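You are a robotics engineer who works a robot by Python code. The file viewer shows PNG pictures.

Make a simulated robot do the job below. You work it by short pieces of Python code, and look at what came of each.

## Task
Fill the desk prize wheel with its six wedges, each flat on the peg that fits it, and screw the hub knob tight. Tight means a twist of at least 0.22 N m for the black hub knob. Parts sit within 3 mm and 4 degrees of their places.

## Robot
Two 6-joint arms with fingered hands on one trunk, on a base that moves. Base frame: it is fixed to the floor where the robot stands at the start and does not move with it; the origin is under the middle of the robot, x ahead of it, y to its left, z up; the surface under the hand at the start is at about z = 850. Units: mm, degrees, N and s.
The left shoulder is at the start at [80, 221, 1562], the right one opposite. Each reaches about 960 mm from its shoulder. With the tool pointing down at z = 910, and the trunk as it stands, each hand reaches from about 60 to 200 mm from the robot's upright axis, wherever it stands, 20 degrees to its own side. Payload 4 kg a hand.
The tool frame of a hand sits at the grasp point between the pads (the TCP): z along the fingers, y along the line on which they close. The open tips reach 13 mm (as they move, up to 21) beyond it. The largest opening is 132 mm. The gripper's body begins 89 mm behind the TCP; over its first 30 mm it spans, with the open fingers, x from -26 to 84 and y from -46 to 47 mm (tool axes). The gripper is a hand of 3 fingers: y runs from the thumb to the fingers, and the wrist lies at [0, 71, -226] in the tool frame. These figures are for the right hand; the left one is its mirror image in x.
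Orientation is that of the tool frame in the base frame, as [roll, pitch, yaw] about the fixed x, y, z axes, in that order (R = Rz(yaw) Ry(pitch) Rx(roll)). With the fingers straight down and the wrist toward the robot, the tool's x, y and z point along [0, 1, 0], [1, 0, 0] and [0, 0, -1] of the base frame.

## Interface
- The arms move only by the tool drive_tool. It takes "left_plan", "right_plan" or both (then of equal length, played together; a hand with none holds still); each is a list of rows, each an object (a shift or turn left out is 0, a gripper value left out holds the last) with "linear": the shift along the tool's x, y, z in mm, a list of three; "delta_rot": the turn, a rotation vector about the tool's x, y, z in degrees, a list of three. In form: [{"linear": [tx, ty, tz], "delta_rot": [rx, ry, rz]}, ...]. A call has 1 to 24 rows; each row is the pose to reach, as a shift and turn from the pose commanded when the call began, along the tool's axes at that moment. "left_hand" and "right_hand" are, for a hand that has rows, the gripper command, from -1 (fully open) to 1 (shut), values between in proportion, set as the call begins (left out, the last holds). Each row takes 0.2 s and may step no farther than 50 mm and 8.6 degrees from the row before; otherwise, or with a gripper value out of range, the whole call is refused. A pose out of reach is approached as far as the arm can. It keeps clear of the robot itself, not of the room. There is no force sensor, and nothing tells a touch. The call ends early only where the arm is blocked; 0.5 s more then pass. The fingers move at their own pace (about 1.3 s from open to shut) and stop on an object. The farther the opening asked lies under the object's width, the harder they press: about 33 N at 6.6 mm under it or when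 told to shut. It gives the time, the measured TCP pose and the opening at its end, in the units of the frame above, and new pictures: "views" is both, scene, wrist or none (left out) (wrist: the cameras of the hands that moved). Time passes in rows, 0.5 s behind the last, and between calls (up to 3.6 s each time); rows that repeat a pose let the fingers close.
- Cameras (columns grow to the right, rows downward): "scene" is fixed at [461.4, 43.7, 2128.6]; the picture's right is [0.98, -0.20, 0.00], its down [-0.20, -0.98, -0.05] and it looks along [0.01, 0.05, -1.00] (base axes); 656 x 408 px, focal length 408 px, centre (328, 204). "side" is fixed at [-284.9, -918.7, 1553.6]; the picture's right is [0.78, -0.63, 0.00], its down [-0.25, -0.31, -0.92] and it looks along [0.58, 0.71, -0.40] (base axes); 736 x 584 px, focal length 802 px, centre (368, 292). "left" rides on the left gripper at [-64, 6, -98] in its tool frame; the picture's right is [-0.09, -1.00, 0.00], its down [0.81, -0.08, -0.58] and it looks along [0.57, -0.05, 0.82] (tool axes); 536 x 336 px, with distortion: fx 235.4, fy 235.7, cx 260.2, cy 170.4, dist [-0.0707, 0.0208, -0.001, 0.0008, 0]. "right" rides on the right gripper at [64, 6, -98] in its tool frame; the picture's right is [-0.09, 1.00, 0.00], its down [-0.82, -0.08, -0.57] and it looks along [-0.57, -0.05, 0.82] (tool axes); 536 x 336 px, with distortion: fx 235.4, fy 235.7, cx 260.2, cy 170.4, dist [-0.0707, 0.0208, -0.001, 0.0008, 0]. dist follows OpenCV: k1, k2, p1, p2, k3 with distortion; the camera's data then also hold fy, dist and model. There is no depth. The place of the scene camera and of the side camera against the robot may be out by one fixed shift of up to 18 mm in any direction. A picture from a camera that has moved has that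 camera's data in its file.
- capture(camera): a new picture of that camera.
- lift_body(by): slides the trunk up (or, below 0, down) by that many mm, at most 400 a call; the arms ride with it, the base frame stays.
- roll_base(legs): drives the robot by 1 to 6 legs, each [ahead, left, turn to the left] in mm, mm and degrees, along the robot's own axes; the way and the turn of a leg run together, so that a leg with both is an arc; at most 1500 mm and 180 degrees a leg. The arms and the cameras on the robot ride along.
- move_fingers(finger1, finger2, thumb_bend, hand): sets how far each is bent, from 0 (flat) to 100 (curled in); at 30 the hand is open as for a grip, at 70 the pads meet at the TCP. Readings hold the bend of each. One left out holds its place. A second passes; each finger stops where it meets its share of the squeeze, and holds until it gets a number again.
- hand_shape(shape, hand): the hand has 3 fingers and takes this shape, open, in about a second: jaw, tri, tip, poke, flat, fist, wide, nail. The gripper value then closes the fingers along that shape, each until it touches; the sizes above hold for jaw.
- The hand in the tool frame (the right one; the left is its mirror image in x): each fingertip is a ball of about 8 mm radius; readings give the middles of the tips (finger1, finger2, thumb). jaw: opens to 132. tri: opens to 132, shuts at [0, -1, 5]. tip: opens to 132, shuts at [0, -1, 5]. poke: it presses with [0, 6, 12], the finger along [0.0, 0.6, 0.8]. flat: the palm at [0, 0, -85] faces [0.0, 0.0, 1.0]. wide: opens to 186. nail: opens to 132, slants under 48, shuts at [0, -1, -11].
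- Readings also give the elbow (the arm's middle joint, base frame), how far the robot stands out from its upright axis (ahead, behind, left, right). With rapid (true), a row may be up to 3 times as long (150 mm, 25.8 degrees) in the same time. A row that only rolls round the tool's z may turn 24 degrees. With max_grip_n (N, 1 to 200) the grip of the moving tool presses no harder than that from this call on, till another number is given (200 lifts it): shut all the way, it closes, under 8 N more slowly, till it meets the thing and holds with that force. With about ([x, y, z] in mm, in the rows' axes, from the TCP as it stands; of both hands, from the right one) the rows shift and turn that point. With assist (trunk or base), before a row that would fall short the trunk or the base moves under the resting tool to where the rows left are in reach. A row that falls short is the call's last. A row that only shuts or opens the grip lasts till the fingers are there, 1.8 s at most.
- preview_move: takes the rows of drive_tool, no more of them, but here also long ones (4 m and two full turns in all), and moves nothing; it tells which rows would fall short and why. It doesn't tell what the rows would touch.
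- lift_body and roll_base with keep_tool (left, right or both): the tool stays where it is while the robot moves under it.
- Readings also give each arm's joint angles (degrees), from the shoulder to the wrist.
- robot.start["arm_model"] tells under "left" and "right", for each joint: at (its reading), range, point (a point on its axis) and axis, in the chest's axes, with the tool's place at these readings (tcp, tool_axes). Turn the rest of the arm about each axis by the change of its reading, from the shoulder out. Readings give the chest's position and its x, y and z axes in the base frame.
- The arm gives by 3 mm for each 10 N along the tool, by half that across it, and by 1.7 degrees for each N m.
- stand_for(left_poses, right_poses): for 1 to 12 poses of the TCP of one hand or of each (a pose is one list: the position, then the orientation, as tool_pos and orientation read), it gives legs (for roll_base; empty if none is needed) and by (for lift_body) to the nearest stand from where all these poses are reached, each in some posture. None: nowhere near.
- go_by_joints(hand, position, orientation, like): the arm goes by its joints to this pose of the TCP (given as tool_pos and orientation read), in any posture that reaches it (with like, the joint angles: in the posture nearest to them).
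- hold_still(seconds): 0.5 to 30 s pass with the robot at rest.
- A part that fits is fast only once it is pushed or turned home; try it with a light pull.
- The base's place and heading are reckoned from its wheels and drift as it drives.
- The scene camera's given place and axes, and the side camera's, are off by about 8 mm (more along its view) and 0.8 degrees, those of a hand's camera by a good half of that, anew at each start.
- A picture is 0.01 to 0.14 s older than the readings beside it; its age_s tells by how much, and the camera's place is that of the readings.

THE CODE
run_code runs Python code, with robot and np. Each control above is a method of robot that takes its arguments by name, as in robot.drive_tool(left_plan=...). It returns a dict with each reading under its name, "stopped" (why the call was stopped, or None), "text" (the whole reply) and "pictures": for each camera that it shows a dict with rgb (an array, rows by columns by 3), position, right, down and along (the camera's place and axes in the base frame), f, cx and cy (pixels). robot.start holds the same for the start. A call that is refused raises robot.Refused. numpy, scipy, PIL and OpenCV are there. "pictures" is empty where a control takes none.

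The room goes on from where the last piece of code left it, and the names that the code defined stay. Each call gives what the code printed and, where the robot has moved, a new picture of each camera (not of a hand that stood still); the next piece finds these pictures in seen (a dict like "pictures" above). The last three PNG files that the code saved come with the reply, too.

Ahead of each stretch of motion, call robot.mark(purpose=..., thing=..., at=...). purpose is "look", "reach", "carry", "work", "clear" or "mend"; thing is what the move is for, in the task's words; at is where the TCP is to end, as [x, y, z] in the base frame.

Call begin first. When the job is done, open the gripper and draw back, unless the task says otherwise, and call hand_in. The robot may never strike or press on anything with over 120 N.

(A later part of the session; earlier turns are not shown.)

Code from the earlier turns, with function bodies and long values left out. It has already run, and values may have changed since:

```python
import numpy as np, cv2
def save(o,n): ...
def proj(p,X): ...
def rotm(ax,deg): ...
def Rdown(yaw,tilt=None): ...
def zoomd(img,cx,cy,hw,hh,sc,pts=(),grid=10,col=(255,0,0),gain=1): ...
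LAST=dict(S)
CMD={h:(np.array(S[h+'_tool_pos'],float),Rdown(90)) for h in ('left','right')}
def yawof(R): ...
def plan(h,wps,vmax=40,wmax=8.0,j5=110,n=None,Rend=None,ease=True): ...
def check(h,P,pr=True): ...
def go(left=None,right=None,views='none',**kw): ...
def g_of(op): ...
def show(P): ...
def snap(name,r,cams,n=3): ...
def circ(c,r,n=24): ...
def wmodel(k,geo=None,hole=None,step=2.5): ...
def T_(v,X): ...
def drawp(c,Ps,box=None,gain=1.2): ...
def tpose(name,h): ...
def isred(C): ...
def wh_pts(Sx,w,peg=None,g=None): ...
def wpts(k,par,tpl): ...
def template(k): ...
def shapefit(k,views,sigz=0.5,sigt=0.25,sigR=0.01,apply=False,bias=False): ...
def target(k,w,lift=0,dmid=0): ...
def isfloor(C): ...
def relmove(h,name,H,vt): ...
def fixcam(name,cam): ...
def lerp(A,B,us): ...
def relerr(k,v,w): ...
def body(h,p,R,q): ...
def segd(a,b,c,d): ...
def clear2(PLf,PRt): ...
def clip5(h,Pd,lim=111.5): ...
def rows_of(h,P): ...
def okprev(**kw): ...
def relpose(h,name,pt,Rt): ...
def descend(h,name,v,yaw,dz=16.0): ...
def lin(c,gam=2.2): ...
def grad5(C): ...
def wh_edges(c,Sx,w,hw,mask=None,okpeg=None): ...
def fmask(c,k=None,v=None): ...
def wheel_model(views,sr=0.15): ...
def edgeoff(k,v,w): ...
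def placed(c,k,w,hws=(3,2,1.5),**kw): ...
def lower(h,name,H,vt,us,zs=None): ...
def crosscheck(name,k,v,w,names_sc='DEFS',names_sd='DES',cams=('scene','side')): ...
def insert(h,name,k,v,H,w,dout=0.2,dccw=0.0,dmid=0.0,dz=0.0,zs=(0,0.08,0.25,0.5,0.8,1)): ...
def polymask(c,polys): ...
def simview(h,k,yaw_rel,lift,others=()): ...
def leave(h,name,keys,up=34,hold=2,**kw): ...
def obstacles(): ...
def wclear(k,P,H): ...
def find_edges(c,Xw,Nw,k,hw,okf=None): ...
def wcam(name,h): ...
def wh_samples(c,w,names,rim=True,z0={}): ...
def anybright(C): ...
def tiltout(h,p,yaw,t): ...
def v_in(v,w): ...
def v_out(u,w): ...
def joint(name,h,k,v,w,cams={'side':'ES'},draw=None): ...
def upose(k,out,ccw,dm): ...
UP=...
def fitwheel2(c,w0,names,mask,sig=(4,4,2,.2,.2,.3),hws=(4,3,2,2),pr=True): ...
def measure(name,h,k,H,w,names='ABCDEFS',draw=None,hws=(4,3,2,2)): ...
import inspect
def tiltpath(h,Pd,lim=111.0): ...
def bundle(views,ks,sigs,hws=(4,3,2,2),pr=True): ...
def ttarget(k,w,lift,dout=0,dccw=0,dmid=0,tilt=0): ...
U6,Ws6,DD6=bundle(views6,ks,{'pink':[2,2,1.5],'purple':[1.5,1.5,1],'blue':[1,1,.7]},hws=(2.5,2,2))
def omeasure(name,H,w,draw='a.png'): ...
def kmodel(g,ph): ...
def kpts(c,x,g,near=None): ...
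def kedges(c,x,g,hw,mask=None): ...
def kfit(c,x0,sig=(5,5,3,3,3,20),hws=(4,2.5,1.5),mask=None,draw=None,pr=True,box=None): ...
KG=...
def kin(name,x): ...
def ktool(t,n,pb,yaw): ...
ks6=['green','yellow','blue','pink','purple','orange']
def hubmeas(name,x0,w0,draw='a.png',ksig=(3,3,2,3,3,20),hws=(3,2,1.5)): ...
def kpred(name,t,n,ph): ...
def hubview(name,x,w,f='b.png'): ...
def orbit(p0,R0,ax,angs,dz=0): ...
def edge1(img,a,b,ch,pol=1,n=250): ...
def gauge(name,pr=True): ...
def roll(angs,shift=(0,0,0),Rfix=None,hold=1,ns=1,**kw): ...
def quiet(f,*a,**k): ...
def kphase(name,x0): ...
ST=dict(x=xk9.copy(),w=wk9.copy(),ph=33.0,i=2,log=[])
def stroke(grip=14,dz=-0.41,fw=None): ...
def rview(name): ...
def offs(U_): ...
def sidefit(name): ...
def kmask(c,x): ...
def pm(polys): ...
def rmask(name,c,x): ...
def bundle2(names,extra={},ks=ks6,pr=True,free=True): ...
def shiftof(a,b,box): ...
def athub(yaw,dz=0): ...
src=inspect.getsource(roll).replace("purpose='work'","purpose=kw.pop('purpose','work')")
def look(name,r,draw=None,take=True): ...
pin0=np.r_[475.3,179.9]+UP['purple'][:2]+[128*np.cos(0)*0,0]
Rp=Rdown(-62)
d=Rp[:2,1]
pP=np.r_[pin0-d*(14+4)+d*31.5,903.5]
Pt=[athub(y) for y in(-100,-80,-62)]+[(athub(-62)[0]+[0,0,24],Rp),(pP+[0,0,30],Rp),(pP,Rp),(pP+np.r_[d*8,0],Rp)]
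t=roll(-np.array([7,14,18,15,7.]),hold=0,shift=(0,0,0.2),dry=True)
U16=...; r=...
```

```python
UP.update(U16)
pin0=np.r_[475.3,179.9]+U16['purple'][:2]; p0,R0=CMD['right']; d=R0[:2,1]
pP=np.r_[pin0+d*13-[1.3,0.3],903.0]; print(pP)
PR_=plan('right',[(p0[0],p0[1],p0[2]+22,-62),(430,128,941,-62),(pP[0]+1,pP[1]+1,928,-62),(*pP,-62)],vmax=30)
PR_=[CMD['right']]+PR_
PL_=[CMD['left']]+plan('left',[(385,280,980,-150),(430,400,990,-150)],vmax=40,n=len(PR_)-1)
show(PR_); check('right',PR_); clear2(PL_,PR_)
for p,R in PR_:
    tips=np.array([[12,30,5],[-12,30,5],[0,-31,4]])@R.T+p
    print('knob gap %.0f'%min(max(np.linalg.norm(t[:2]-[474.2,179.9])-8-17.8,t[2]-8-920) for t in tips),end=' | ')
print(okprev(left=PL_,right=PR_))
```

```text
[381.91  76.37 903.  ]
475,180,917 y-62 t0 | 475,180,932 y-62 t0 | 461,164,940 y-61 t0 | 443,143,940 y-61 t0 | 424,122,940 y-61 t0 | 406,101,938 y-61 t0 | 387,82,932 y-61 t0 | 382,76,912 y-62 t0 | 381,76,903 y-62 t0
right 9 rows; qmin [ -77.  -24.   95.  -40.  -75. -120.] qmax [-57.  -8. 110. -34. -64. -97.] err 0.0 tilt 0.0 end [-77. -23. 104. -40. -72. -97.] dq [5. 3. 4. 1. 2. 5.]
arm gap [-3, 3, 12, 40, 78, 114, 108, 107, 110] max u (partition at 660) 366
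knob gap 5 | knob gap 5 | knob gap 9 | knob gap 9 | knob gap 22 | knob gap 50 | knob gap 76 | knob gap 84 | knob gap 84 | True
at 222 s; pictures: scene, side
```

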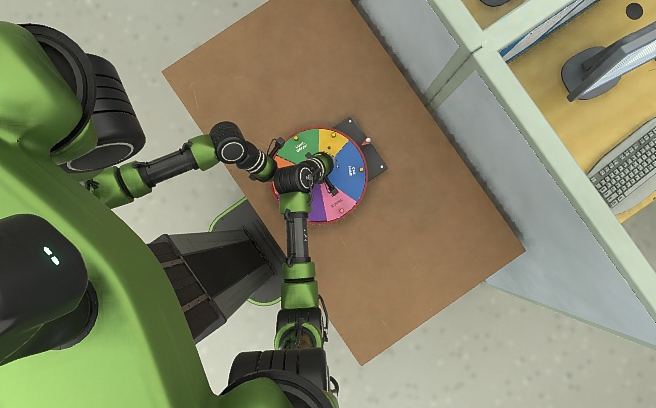

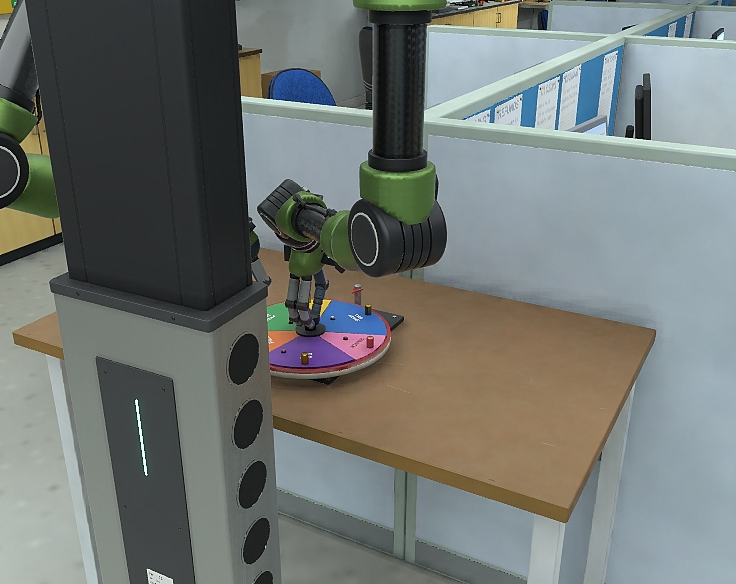

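```python
Rp=R0
PR_=[CMD['right'],(p0+[0,0,10],R0),(p0+[-1,-1,23],R0),(np.r_[458,161,942.],Rp),(np.r_[430,129,941.],Rp),(np.r_[402,98,936.],Rp),(np.r_[385,80,926.],Rp),(pP+[0,0,11],Rp),(pP+[0,0,3],Rp),(pP,Rp)]
PL_=[CMD['left']]+plan('left',[(385,280,980,-150),(430,400,990,-150)],vmax=40,n=len(PR_)-1)
if okprev(left=PL_,right=PR_):
    robot.mark(purpose='mend',thing='purple wedge',at=pP.round(1).tolist())
    r=go(left=PL_,right=PR_,left_hand=g_of(50),right_hand=g_of(45))
    snap('q1',r,['right','side']); print(r['right_fingertips'])
    def pmeas(name,draw='a.png'):
        c=wcam(name,'right'); c.pop('mask',None)
        mk=fmask(c)|kmask(c,ST['x'])|pm([[(50,336),(58,222),(140,168),(190,138),(216,150),(214,180),(145,245),(160,336)],[(295,120),(310,108),(385,118),(465,165),(490,336),(345,336),(330,205),(295,170)]])
        U_,W_,D_=bundle([(c,np.r_[475.3,179.9,880.3,0,0,0.2],'ABCDEF',mk,[3,3,2,.3,.3,.4],1)],ks6,dict({k:[.3,.3,.2] for k in ks6},purple=[3,3,2],orange=[1,1,.6],pink=[1,1,.6]),hws=(5,3,2,1.5),pr=False); w=W_[0]
        print('wheel',w,len(D_[0][0]),[len(a[0]) for a in D_[0][3]]); relerr('purple',U_['purple'],np.zeros(6)); edgeoff('purple',U_['purple'],np.zeros(6))
        v=v_out(U_['purple'],w); p,R=tpose(name,'right'); print('pin base in tool',R.T@(v[:3]-p))
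        save(drawp(c,[proj(c,wh_pts(D_[0][0],w)[0]),proj(c,circ(v[:3]+[0,0,18],6))]+[proj(c,T_(v_out(U_[k],w),d_[0])) for k,d_ in zip(ks6,D_[0][3]) if len(d_[0])],box=(0,0,330,280),gain=1.4),draw)
        return U_,w,R.T@(v[:3]-p)
    Uq1,wq1,tq1=pmeas('q1')
```

```text
left t 226.3 pos [428.2 398.3 991.8] ori [179.9, 0.1, -150.2] d [-1.8 -1.7  1.8] dr [ 0.14 -0.04 -0.2 ] open 49.8 q [24.2, -11.9, 0.0, 109.9, 39.8, -107.5, 81.2] stopped None
right t 226.3 pos [382.9  75.4 902.1] ori [179.9, -0.1, -62.2] d [ 0.99 -0.97 -0.9 ] dr [-0.14  0.04 -0.2 ] open 44.1 q [-78.0, -23.2, 0.0, 103.9, -40.3, -72.5, -96.5] stopped None
[[11.7, 29.9, 5.6], [-12.1, 30.4, 5.4], [0.3, -31.8, 4.1]]
wheel [474.48 180.02 880.38   0.17  -0.21   0.2 ] 60 [48, 23, 27, 70, 150, 111]
  hole-peg [0.65 2.01] (out -1.96, ccw -0.80) underside: hole 0.0 [0. 0. 0.] dmid 1.58 tilt [0. 0.] origin [-0.47  3.78] corner r [136.23 139.59]
   gap to sector line: cw side inner/outer -2.51 0.81 | ccw side 0.87 -2.46
pin base in tool [ -0.95 -13.56  15.04]
at 226 s; pictures: scene, right, left, side, a.png
```

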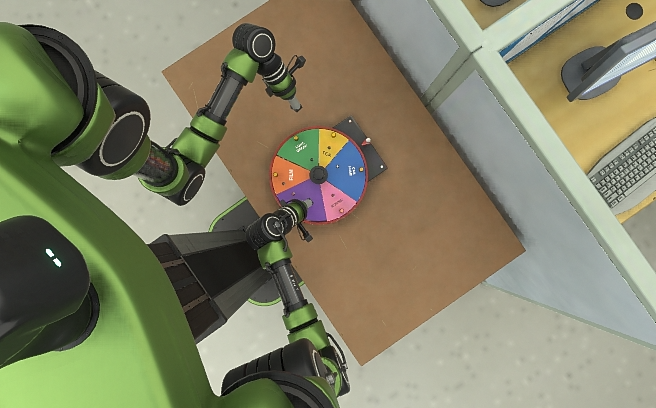

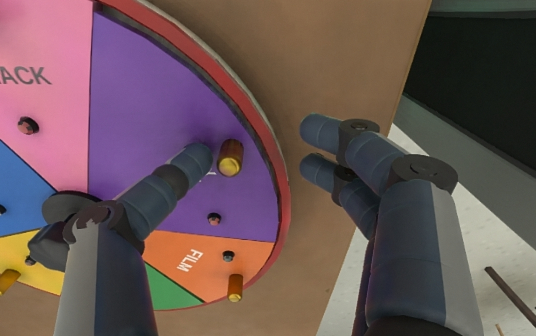

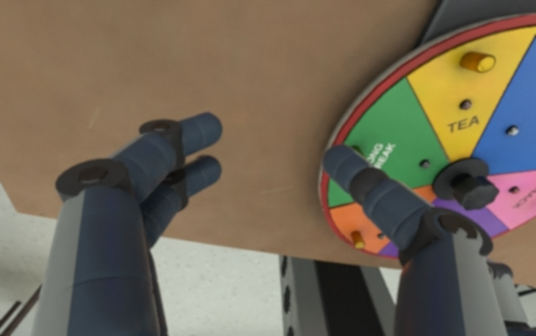

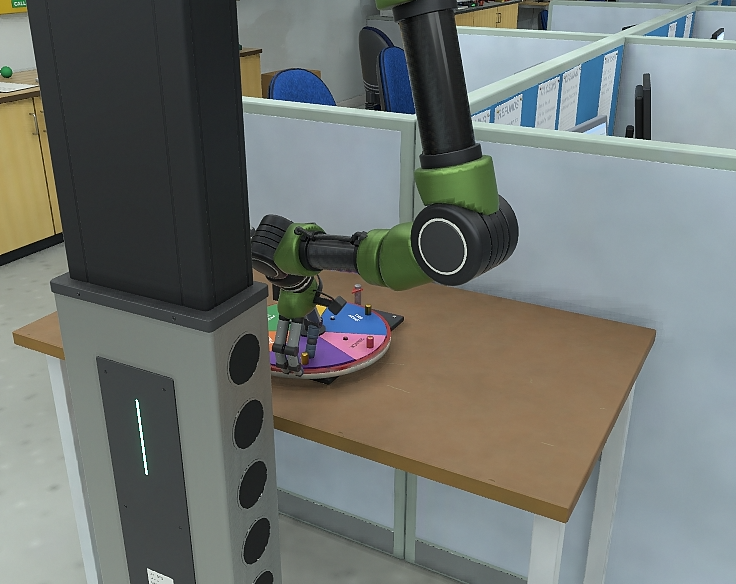

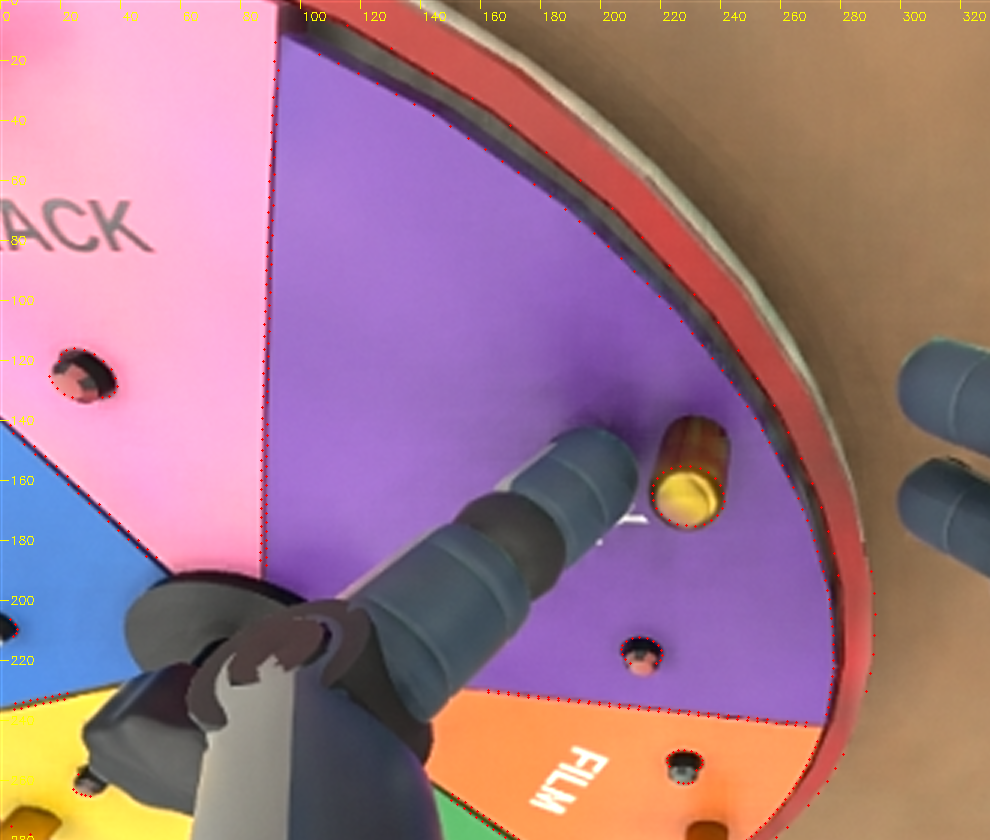

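```python
p0,R0=CMD['right']
P=[(p0+R0@np.array([-0.4*u,6.6*u,-0.4*u]),R0) for u in (0.35,0.65,0.87,1)]
robot.mark(purpose='mend',thing='purple wedge',at=P[-1][0].round(1).tolist())
r=go(right=P); snap('q2',r,['right','side']); print(r['right_fingertips'])
UP['purple']=upose('purple',-0.3,0,0.3)
Uq2,wq2,tq2=pmeas('q2')
```

```text
right t 227.5 pos [378.5  74.5 903.2] ori [180.0, 0.0, -62.3] d [ 2.6   0.87 -0.2 ] dr [-0.   0.  -0.3] open 44.3 q [-79.8, -23.4, 0.0, 104.1, -40.4, -73.7, -95.1] stopped None
[[11.7, 29.9, 5.6], [-12.1, 30.4, 5.4], [0.3, -31.8, 4.1]]
wheel [475.34 179.69 880.72   0.15  -0.22   0.08] 59 [42, 21, 17, 68, 148, 108]
  hole-peg [-0.49  1.35] (out -0.72, ccw -1.25) underside: hole 0.0 [0. 0. 0.] dmid 0.15 tilt [0. 0.] origin [-0.6   0.99] corner r [139.05 140.37]
   gap to sector line: cw side inner/outer -0.29 0.03 | ccw side 1.35 1.03
pin base in tool [ -0.91 -17.08  15.77]
at 227 s; pictures: scene, right, side, a.png
```

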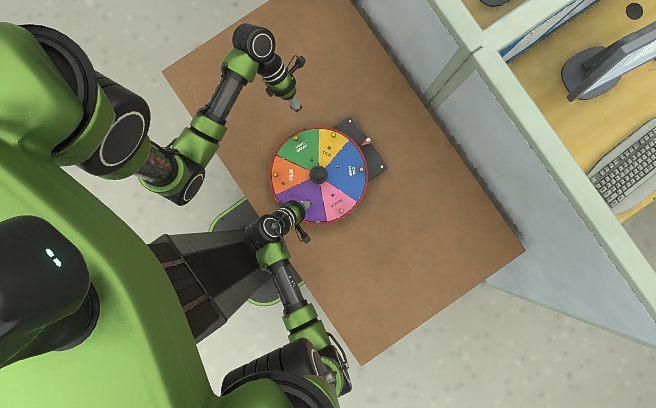

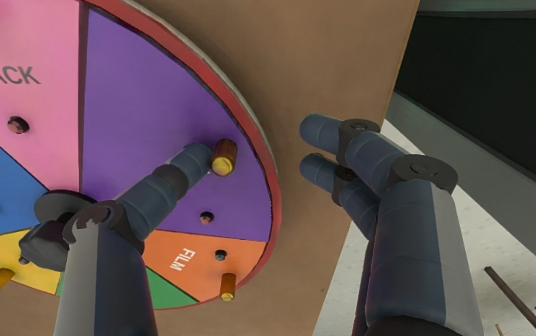

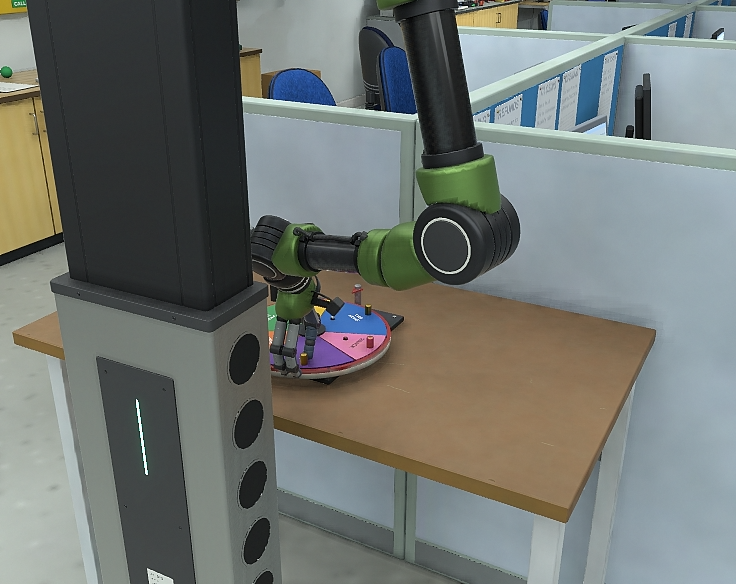

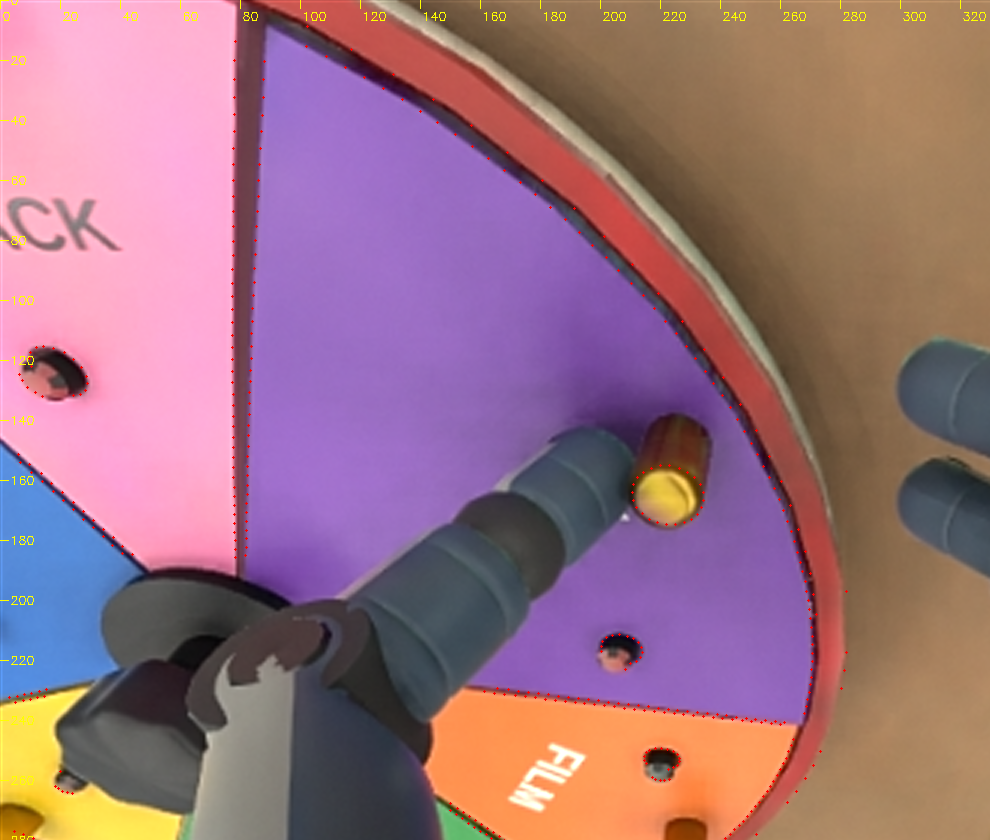

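```python
UP.update(Uq2); p0,R0=CMD['right']; d3=R0[:,1]
pe,Re=athub(-50,0.6)
PR_=[(p0-3*d3+[0,0,2],R0),(p0-6*d3+[0,0,14],R0),(p0-10*d3+[2,4,28],Rdown(-61)),(np.r_[410,110,940.],Rdown(-58)),(np.r_[438,140,944.],Rdown(-55)),(np.r_[462,167,944.],Rdown(-52)),(pe+[-1,-1,23],Rdown(-50.5)),(pe+[0,0,13],Re),(pe+[0,0,4],Re),(pe,Re)]
check('right',PR_)
for p,R in PR_:
    tips=np.array([[12,30,5],[-12,30,5],[0,-31,4]])@R.T+p
    print('knob gap %.0f'%min(max(np.linalg.norm(t[:2]-[474.2,179.9])-8-17.8,t[2]-8-920) for t in tips),end=' | ')
if okprev(right=PR_):
    robot.mark(purpose='mend',thing='hub knob',at=pe.round(1).tolist())
    r=go(right=PR_)
    look('r17',r,draw='a.png'); U17,y17,V17=bundle2(['r17'])
```

```text
right 10 rows; qmin [ -79.  -24.   96.  -40.  -75. -133.] qmax [-56. -10. 109. -28. -57. -97.] err 0.0 tilt 0.0 end [ -56.  -10.   96.  -29.  -57. -131.] dq [ 7.  4.  3.  3.  4. 10.]
knob gap 87 | knob gap 85 | knob gap 76 | knob gap 40 | knob gap 12 | knob gap 12 | knob gap 7 | knob gap 5 | knob gap 5 | knob gap 5 | right t 229.9 pos [477.1 181.9 917.9] ori [179.8, -0.2, -50.2] d [1.62 0.89 0.58] dr [-0.28  0.03 -0.2 ] open 44.3 q [-56.0, -9.7, 0.0, 95.7, -29.4, -57.0, -130.6] stopped None
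r17 knob in tool [ 0.8   1.93 -2.7 ] phase 20.9 height 9.06 wheel turn 0.14 | R op 44.3 [179.8, -0.2, -50.2] wrist give -0.20
['r17'] bias,dg,dR [ 0.22 -0.2   0.09] purple sd [0.76 0.75 0.49] turns [0.18]
  green  hole-peg [-0.65  1.88] (out 1.99, ccw -0.02) underside: hole 0.0 [0. 0. 0.] dmid -0.34 tilt [0. 0.] origin [-0.91  1.83] corner r [141.86 141.59]
 yellow  hole-peg [0.72 0.76] (out 1.03, ccw -0.19) underside: hole 0.0 [0. 0. 0.] dmid 0.06 tilt [0. 0.] origin [0.79 0.71] corner r [140.88 141.06]
   blue  hole-peg [ 0.55 -0.09] (out 0.56, ccw -0.04) underside: hole 0.0 [0. 0. 0.] dmid 0.19 tilt [0. 0.] origin [ 0.65 -0.32] corner r [140.33 140.68]
   pink  hole-peg [ 0.05 -0.  ] (out 0.02, ccw 0.05) underside: hole 0.0 [0. 0. 0.] dmid 1.17 tilt [0. 0.] origin [-1.25 -0.48] corner r [139.5  140.52]
 purple  hole-peg [-1.43  0.29] (out 0.70, ccw -1.28) underside: hole 0.0 [0. 0. 0.] dmid -0.17 tilt [0. 0.] origin [-1.32 -0.56] corner r [140.64 141.41]
 orange  hole-peg [-0.31  0.09] (out 0.32, ccw -0.02) underside: hole 0.0 [0. 0. 0.] dmid 0.71 tilt [0. 0.] origin [-0.52  1.41] corner r [140.21 141.27]
green offset at apex 2.05, centroid 2.05, hole 1.99, pin 2.09; turn -0.34
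yellow offset at apex 1.06, centroid 1.04, hole 1.04, pin 1.04; turn 0.06
blue offset at apex 0.73, centroid 0.68, hole 0.62, pin 0.70; turn 0.19
pink offset at apex 1.34, centroid 0.55, hole 0.19, pin 1.28; turn 1.17
purple offset at apex 1.43, centroid 1.56, hole 1.46, pin 1.63; turn -0.17
orange offset at apex 1.51, centroid 0.83, hole 0.49, pin 0.87; turn 0.71
at 230 s; pictures: scene, right, side, a.png
```

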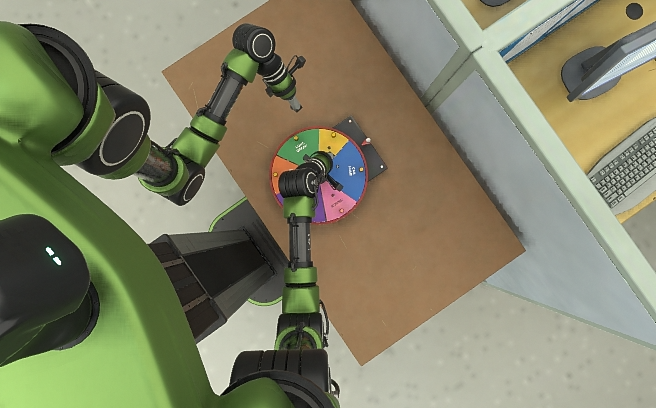

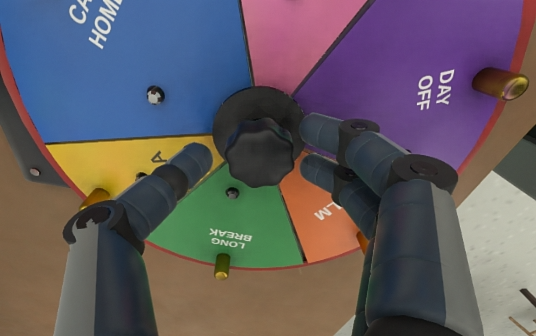

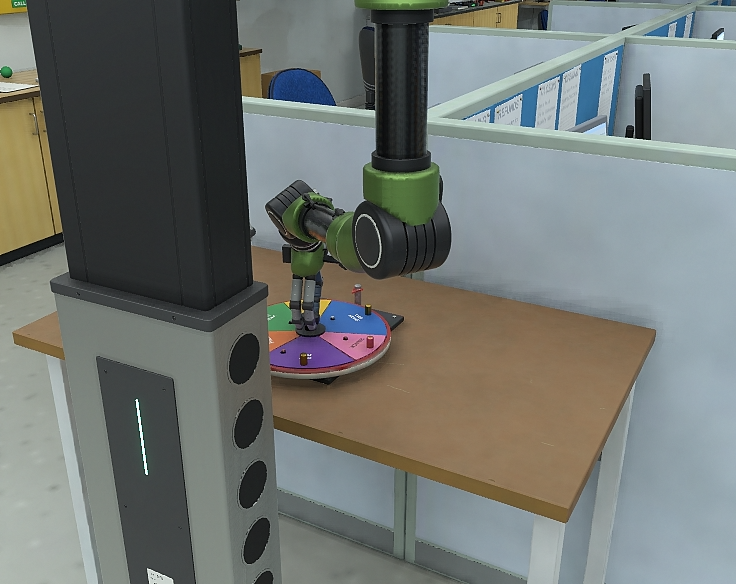

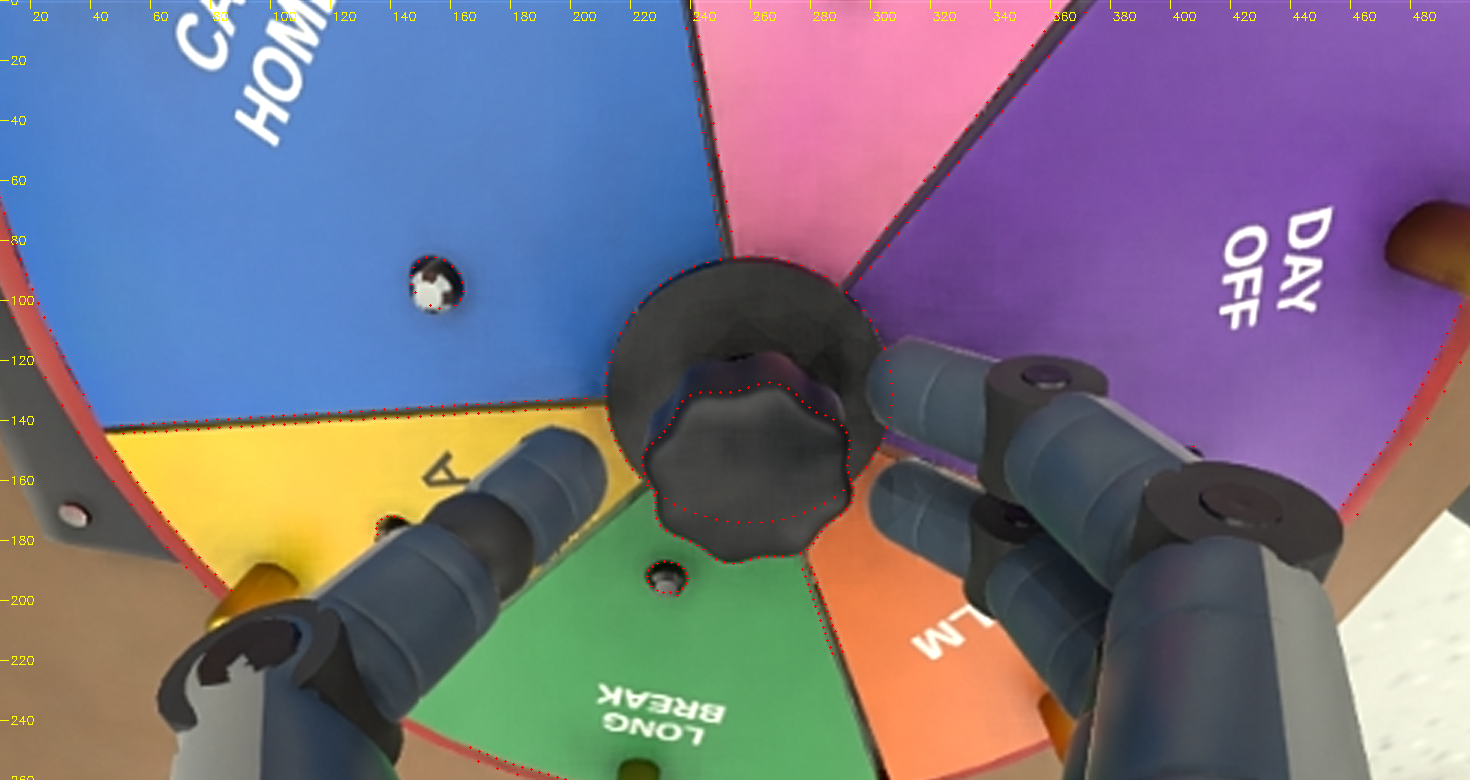

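```python
UP.update(U17)
F2=np.array([7,15,18,15,11,7,4.5,2.5]); print(F2.sum())
t=roll(F2,shift=CMD['right'][1]@np.array([0.4,0.2,0]),dry=True); print(t)
if 'every row is in reach' in t:
    r=roll(F2,shift=CMD['right'][1]@np.array([0.4,0.2,0]),hold=2,right_hand=1,max_grip_n=28,purpose='work')
    look('f17',r,draw='a.png'); print(r['right_fingertips'],r['chest position']); sidefit('f17'); U18,y18,V18=bundle2(['f17'])
```

```text
80.0
every row is in reach
right fingertips at the last pose, as now bent (base frame): [[447.0, 188.0, 913.0], [462.0, 207.0, 912.0], [502.0, 157.0, 914.0]]
right t 233.4 pos [477.4 178.3 916. ] ori [179.9, -0.2, -129.3] d [ 1.82 -0.09 -1.32] dr [-0.09  0.2   0.7 ] open 27.6 q [-58.2, 3.4, 0.0, 81.8, -34.7, -105.5, -62.4] stopped None
f17 knob in tool [ 0.47  1.69 -3.12] phase 36.9 height 8.50 wheel turn 0.12 | R op 27.6 [179.9, -0.2, -129.3] wrist give 0.63
[[11.6, 20.0, 4.8], [-11.5, 21.3, 4.8], [-0.1, -21.0, 3.4]] [205.7, 1.1, 1580.2]
f17 side wheel [475.97 180.9  880.62   0.05  -0.04   0.29]
['f17'] bias,dg,dR [ 0.17 -0.22  0.22] purple sd [0.57 0.54 0.4 ] turns [0.43]
  green  hole-peg [0.39 1.3 ] (out 1.09, ccw -0.80) underside: hole 0.0 [0. 0. 0.] dmid -0.76 tilt [0. 0.] origin [-0.24  1.17] corner r [140.93 141.09]
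 yellow  hole-peg [ 1.41 -0.35] (out 0.47, ccw -1.37) underside: hole 0.0 [0. 0. 0.] dmid 0.02 tilt [0. 0.] origin [ 1.43 -0.37] corner r [139.97 140.92]
   blue  hole-peg [ 1.09 -0.9 ] (out 1.17, ccw -0.80) underside: hole 0.0 [0. 0. 0.] dmid 0.01 tilt [0. 0.] origin [ 1.14 -0.94] corner r [140.36 141.46]
   pink  hole-peg [ 0.06 -0.37] (out 0.37, ccw -0.07) underside: hole 0.0 [0. 0. 0.] dmid 0.94 tilt [0. 0.] origin [-0.97 -0.73] corner r [139.88 140.76]
 purple  hole-peg [-1.28  0.95] (out 0.10, ccw -1.59) underside: hole 0.0 [0. 0. 0.] dmid -0.43 tilt [0. 0.] origin [-0.99 -0.3 ] corner r [140.37 141.03]
 orange  hole-peg [0.01 1.98] (out 0.43, ccw -1.93) underside: hole 0.0 [0. 0. 0.] dmid 0.44 tilt [0. 0.] origin [-0.19  2.8 ] corner r [139.61 141.86]
green offset at apex 1.20, centroid 1.81, hole 1.37, pin 2.22; turn -0.76
yellow offset at apex 1.48, centroid 1.44, hole 1.44, pin 1.43; turn 0.02
blue offset at apex 1.48, centroid 1.47, hole 1.47, pin 1.47; turn 0.01
pink offset at apex 1.22, centroid 0.50, hole 0.30, pin 1.00; turn 0.94
purple offset at apex 1.03, centroid 1.50, hole 1.33, pin 1.75; turn -0.43
orange offset at apex 2.81, centroid 2.14, hole 1.97, pin 1.88; turn 0.44
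at 233 s; pictures: scene, right, side, a.png
```

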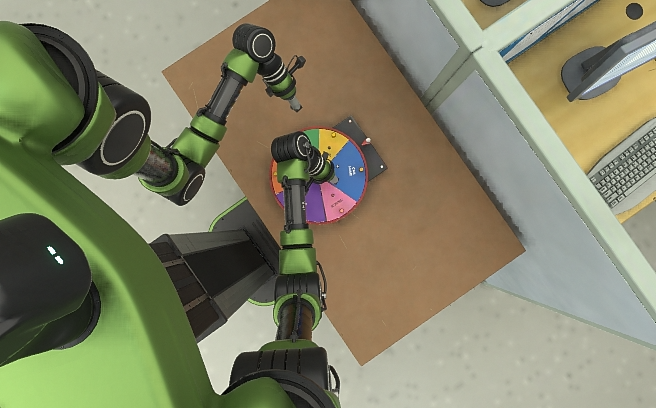

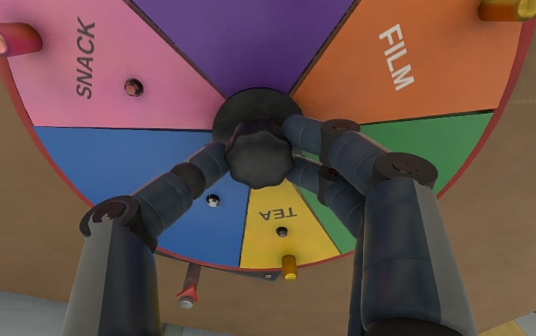

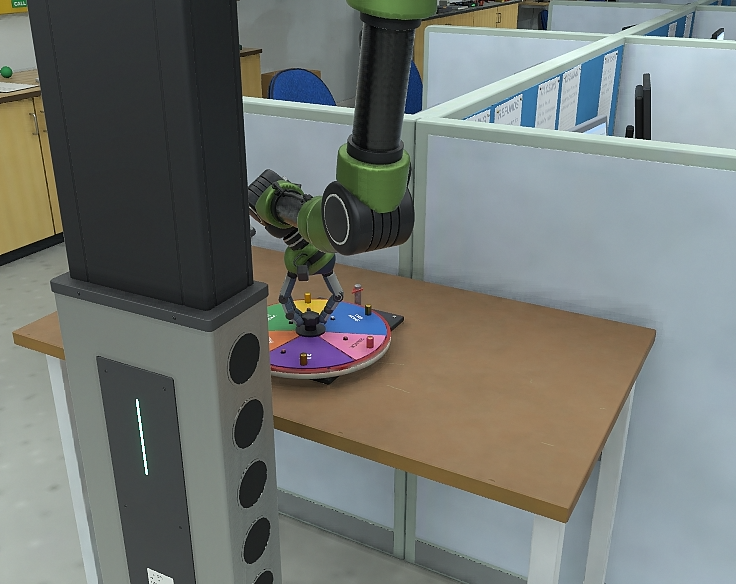

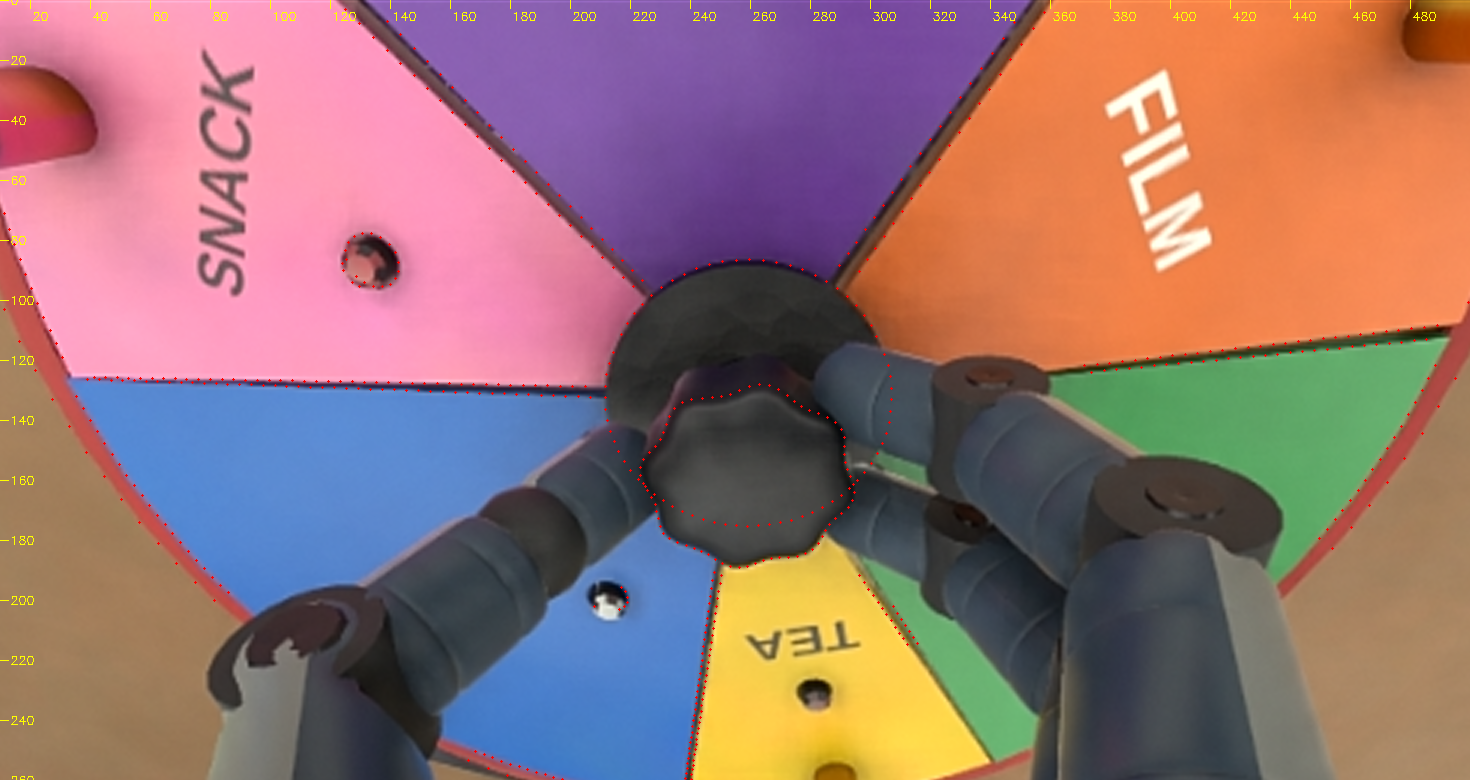

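```python
UP.update(U18)
r=roll(np.array([1.5,1.5]),hold=0,purpose='work')
look('f18',r); print(r['right_fingertips'],r['chest position']); sidefit('f18')
```

```text
right t 234.2 pos [477.2 178.  916.1] ori [179.7, -0.4, -132.2] d [ 1.68 -0.32 -1.22] dr [-0.09  0.49  0.8 ] open 27.5 q [-57.8, 3.9, 0.0, 81.3, -33.8, -106.9, -60.3] stopped None
f18 knob in tool [ 0.29  1.77 -3.11] phase 35.2 height 8.63 wheel turn 0.47 | R op 27.5 [179.7, -0.4, -132.2] wrist give 0.85
[[11.6, 20.0, 4.8], [-11.7, 21.5, 4.8], [-0.1, -21.0, 3.4]] [205.7, 1.2, 1580.2]
f18 side wheel [475.21 180.87 880.62   0.06  -0.06   0.91]
at 234 s; pictures: scene, side
```

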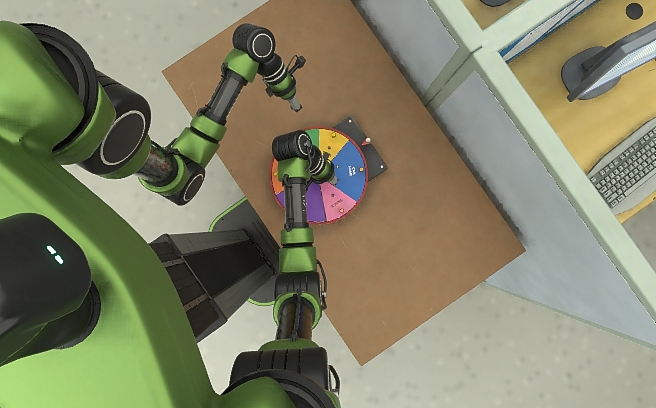

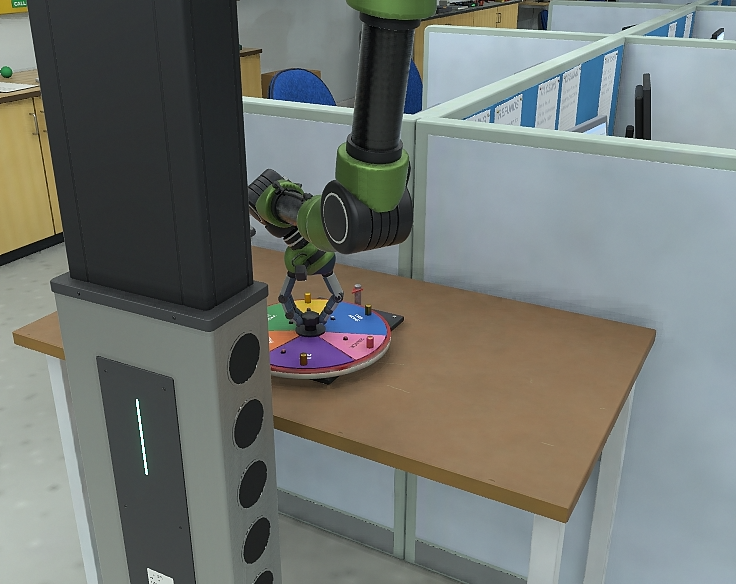

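```python
pR,RR=CMD['right']
PR_=[(pR,RR),(pR+[0,0,3],RR),(pR+[0,0,14],RR),(pR+[-1,-1,29],rotm([0,0,1],3)@RR),(pR+[-8,-14,42],rotm([0,0,1],9)@RR),(pR+[-16,-30,48],rotm([0,0,1],15)@RR),(pR+[-19,-36,50],rotm([0,0,1],18)@RR)]
check('right',PR_)
if okprev(right=PR_):
    robot.mark(purpose='clear',thing='hub knob',at=PR_[-1][0].round(1).tolist())
    r=go(right=PR_,right_hand=-1)
    snap('z3',r,['right','left','side','scene'],n=5)
    save(zoomd(wcam('z3','right'),268,168,268,168,3,gain=1.3,grid=40),'a.png')
```

```text
right 7 rows; qmin [ -62.   -6.   82.  -39. -111.  -78.] qmax [ -58.    4.  101.  -34. -107.  -60.] err 0.0 tilt 0.0 end [ -62.   -6.  101.  -39. -107.  -78.] dq [1. 4. 6. 2. 2. 6.]
right t 237.6 pos [458.4 142.2 968. ] ori [-180.0, -0.2, -115.2] d [ 1.88 -0.12  0.68] dr [-0.18  0.08 -0.2 ] open 131.3 q [-61.6, -5.4, 0.0, 100.1, -39.1, -106.7, -77.2] stopped None
at 238 s; pictures: scene, right, side, a.png
```

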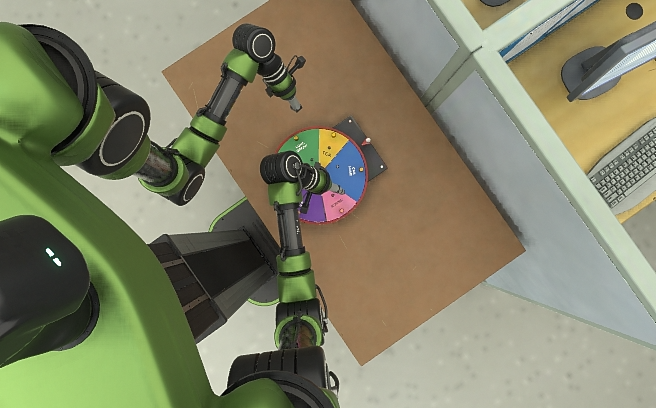

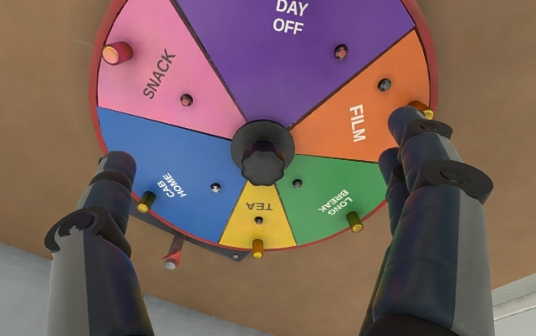

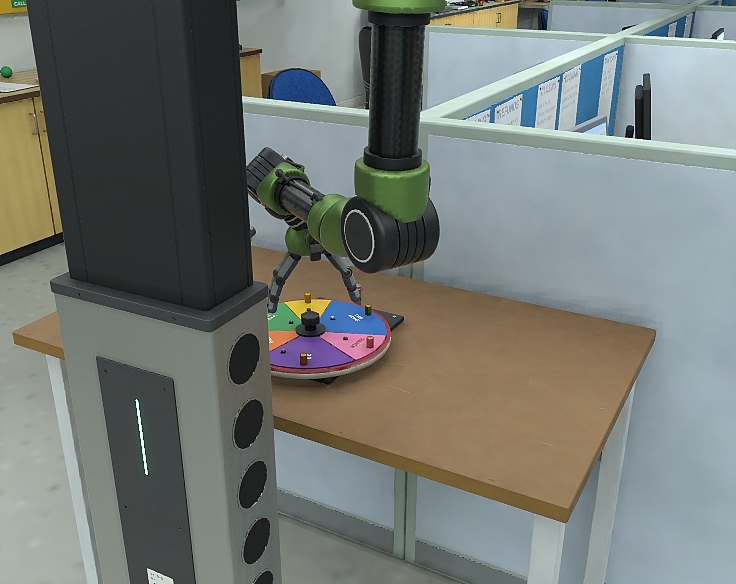

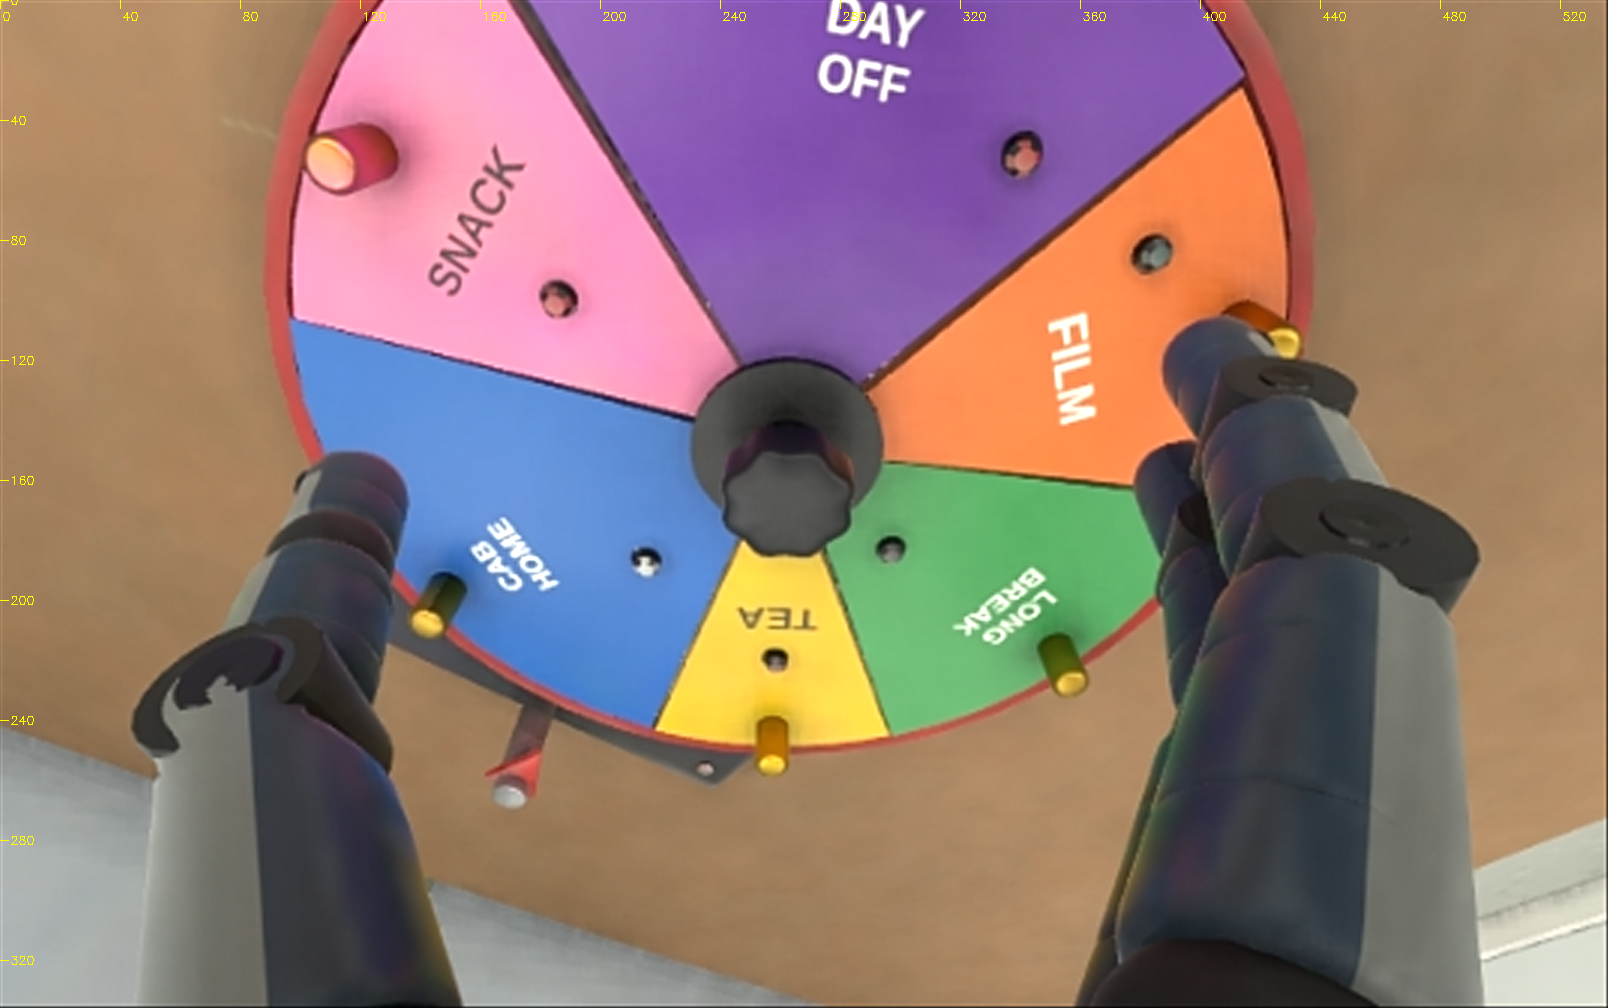

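```python
c=wcam('z3','right'); c.pop('mask',None)
x3=kphase('z3',np.r_[475.6,180,919.6,0,0,0])
m3=kmask(c,x3)|pm([[(45,336),(40,230),(95,150),(115,146),(140,160),(135,250),(160,336)],[(383,115),(400,95),(438,100),(455,130),(500,180),(500,336),(355,336),(382,225),(374,155)]])
Uf,yf,Vf=bundle2(['z3'],extra={'z3':m3})
Uf2,yf2,Vf2=bundle2(['z3','f17','f18'],extra={'z3':m3})
for k in ks6: print(k,end=''); edgeoff(k,Uf2[k],np.zeros(6))
print('knob phase',(yf[7]-yf[5])%45,'height',yf[6]-KG['d2'])
w=yf[:6]
save(drawp(c,[proj(c,T_(v_out(Uf[k],w),wmodel(k)[0])) for k in ks6],box=(220,0,450,200),gain=1.3),'a.png')
# nominal places drawn over the picture
save(drawp(c,[proj(c,T_(target(k,w),wmodel(k,step=1.5)[0])) for k in ks6],box=(220,0,450,200),gain=1.3),'b.png')
```

```text
['z3'] bias,dg,dR [ 0.27 -0.4   0.13] purple sd [0.52 0.52 0.33] turns [0.69]
  green  hole-peg [0.84 1.88] (out 1.48, ccw -1.43) underside: hole 0.0 [0. 0. 0.] dmid -0.64 tilt [0. 0.] origin [0.32 1.78] corner r [140.87 141.81]
 yellow  hole-peg [1.77 0.22] (out 1.15, ccw -1.37) underside: hole 0.0 [0. 0. 0.] dmid -0.29 tilt [0. 0.] origin [1.38 0.47] corner r [140.78 141.38]
   blue  hole-peg [ 1.3  -0.69] (out 1.36, ccw -0.57) underside: hole 0.0 [0. 0. 0.] dmid -0.16 tilt [0. 0.] origin [ 1.31 -0.55] corner r [140.73 141.29]
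   pink  hole-peg [ 0.05 -0.48] (out 0.47, ccw -0.11) underside: hole 0.0 [0. 0. 0.] dmid 0.78 tilt [0. 0.] origin [-0.79 -0.76] corner r [140.03 140.78]
 purple  hole-peg [-1.31  1.37] (out -0.20, ccw -1.88) underside: hole 0.0 [0. 0. 0.] dmid -0.61 tilt [0. 0.] origin [-0.89 -0.15] corner r [140.21 140.91]
 orange  hole-peg [-0.12  2.45] (out 0.65, ccw -2.36) underside: hole 0.0 [0. 0. 0.] dmid 0.23 tilt [0. 0.] origin [-0.31  2.87] corner r [139.72 141.99]
green offset at apex 1.81, centroid 2.46, hole 2.08, pin 2.80; turn -0.64
yellow offset at apex 1.46, centroid 1.79, hole 1.77, pin 1.93; turn -0.29
blue offset at apex 1.42, centroid 1.52, hole 1.53, pin 1.57; turn -0.16
pink offset at apex 1.09, centroid 0.51, hole 0.39, pin 0.87; turn 0.78
purple offset at apex 0.91, centroid 1.67, hole 1.52, pin 2.07; turn -0.61
orange offset at apex 2.88, centroid 2.54, hole 2.46, pin 2.41; turn 0.23
['z3', 'f17', 'f18'] bias,dg,dR [ 0.23 -0.29  0.26] purple sd [0.31 0.3  0.21] turns [0.74 0.6  0.62]
  green  hole-peg [0.72 1.59] (out 1.26, ccw -1.22) underside: hole 0.0 [0. 0. 0.] dmid -0.81 tilt [0. 0.] origin [0.05 1.46] corner r [140.88 141.44]
 yellow  hole-peg [ 1.76 -0.23] (out 0.76, ccw -1.60) underside: hole 0.0 [0. 0. 0.] dmid -0.24 tilt [0. 0.] origin [ 1.43 -0.03] corner r [140.31 141.13]
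   blue  hole-peg [ 1.24 -0.94] (out 1.32, ccw -0.83) underside: hole 0.0 [0. 0. 0.] dmid -0.19 tilt [0. 0.] origin [ 1.25 -0.77] corner r [140.54 141.42]
   pink  hole-peg [-0.08 -0.46] (out 0.40, ccw -0.23) underside: hole 0.0 [0. 0. 0.] dmid 0.77 tilt [0. 0.] origin [-0.91 -0.73] corner r [139.92 140.76]
 purple  hole-peg [-1.34  1.32] (out -0.15, ccw -1.88) underside: hole 0.0 [0. 0. 0.] dmid -0.67 tilt [0. 0.] origin [-0.89 -0.29] corner r [140.35 140.93]
 orange  hole-peg [0.02 2.34] (out 0.49, ccw -2.29) underside: hole 0.0 [0. 0. 0.] dmid 0.29 tilt [0. 0.] origin [-0.17  2.89] corner r [139.58 141.9 ]
green offset at apex 1.46, centroid 2.26, hole 1.77, pin 2.71; turn -0.81
yellow offset at apex 1.43, centroid 1.78, hole 1.76, pin 1.91; turn -0.24
blue offset at apex 1.47, centroid 1.61, hole 1.62, pin 1.70; turn -0.19
pink offset at apex 1.17, centroid 0.39, hole 0.34, pin 0.72; turn 0.77
purple offset at apex 0.93, centroid 1.71, hole 1.53, pin 2.13; turn -0.67
orange offset at apex 2.90, centroid 2.45, hole 2.34, pin 2.27; turn 0.29
green   gap to sector line: cw side inner/outer 0.75 -0.95 | ccw side 2.21 3.91
yellow   gap to sector line: cw side inner/outer -0.22 -0.73 | ccw side 2.24 2.74
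blue   gap to sector line: cw side inner/outer 1.09 0.70 | ccw side 2.18 2.58
pink   gap to sector line: cw side inner/outer 0.13 1.75 | ccw side 1.65 0.03
purple   gap to sector line: cw side inner/outer 0.62 -0.79 | ccw side 1.85 3.25
orange   gap to sector line: cw side inner/outer -1.33 -0.71 | ccw side 3.51 2.89
knob phase 34.61562339860392 height 8.87132754902834
at 238 s; pictures: a.png, b.png
```

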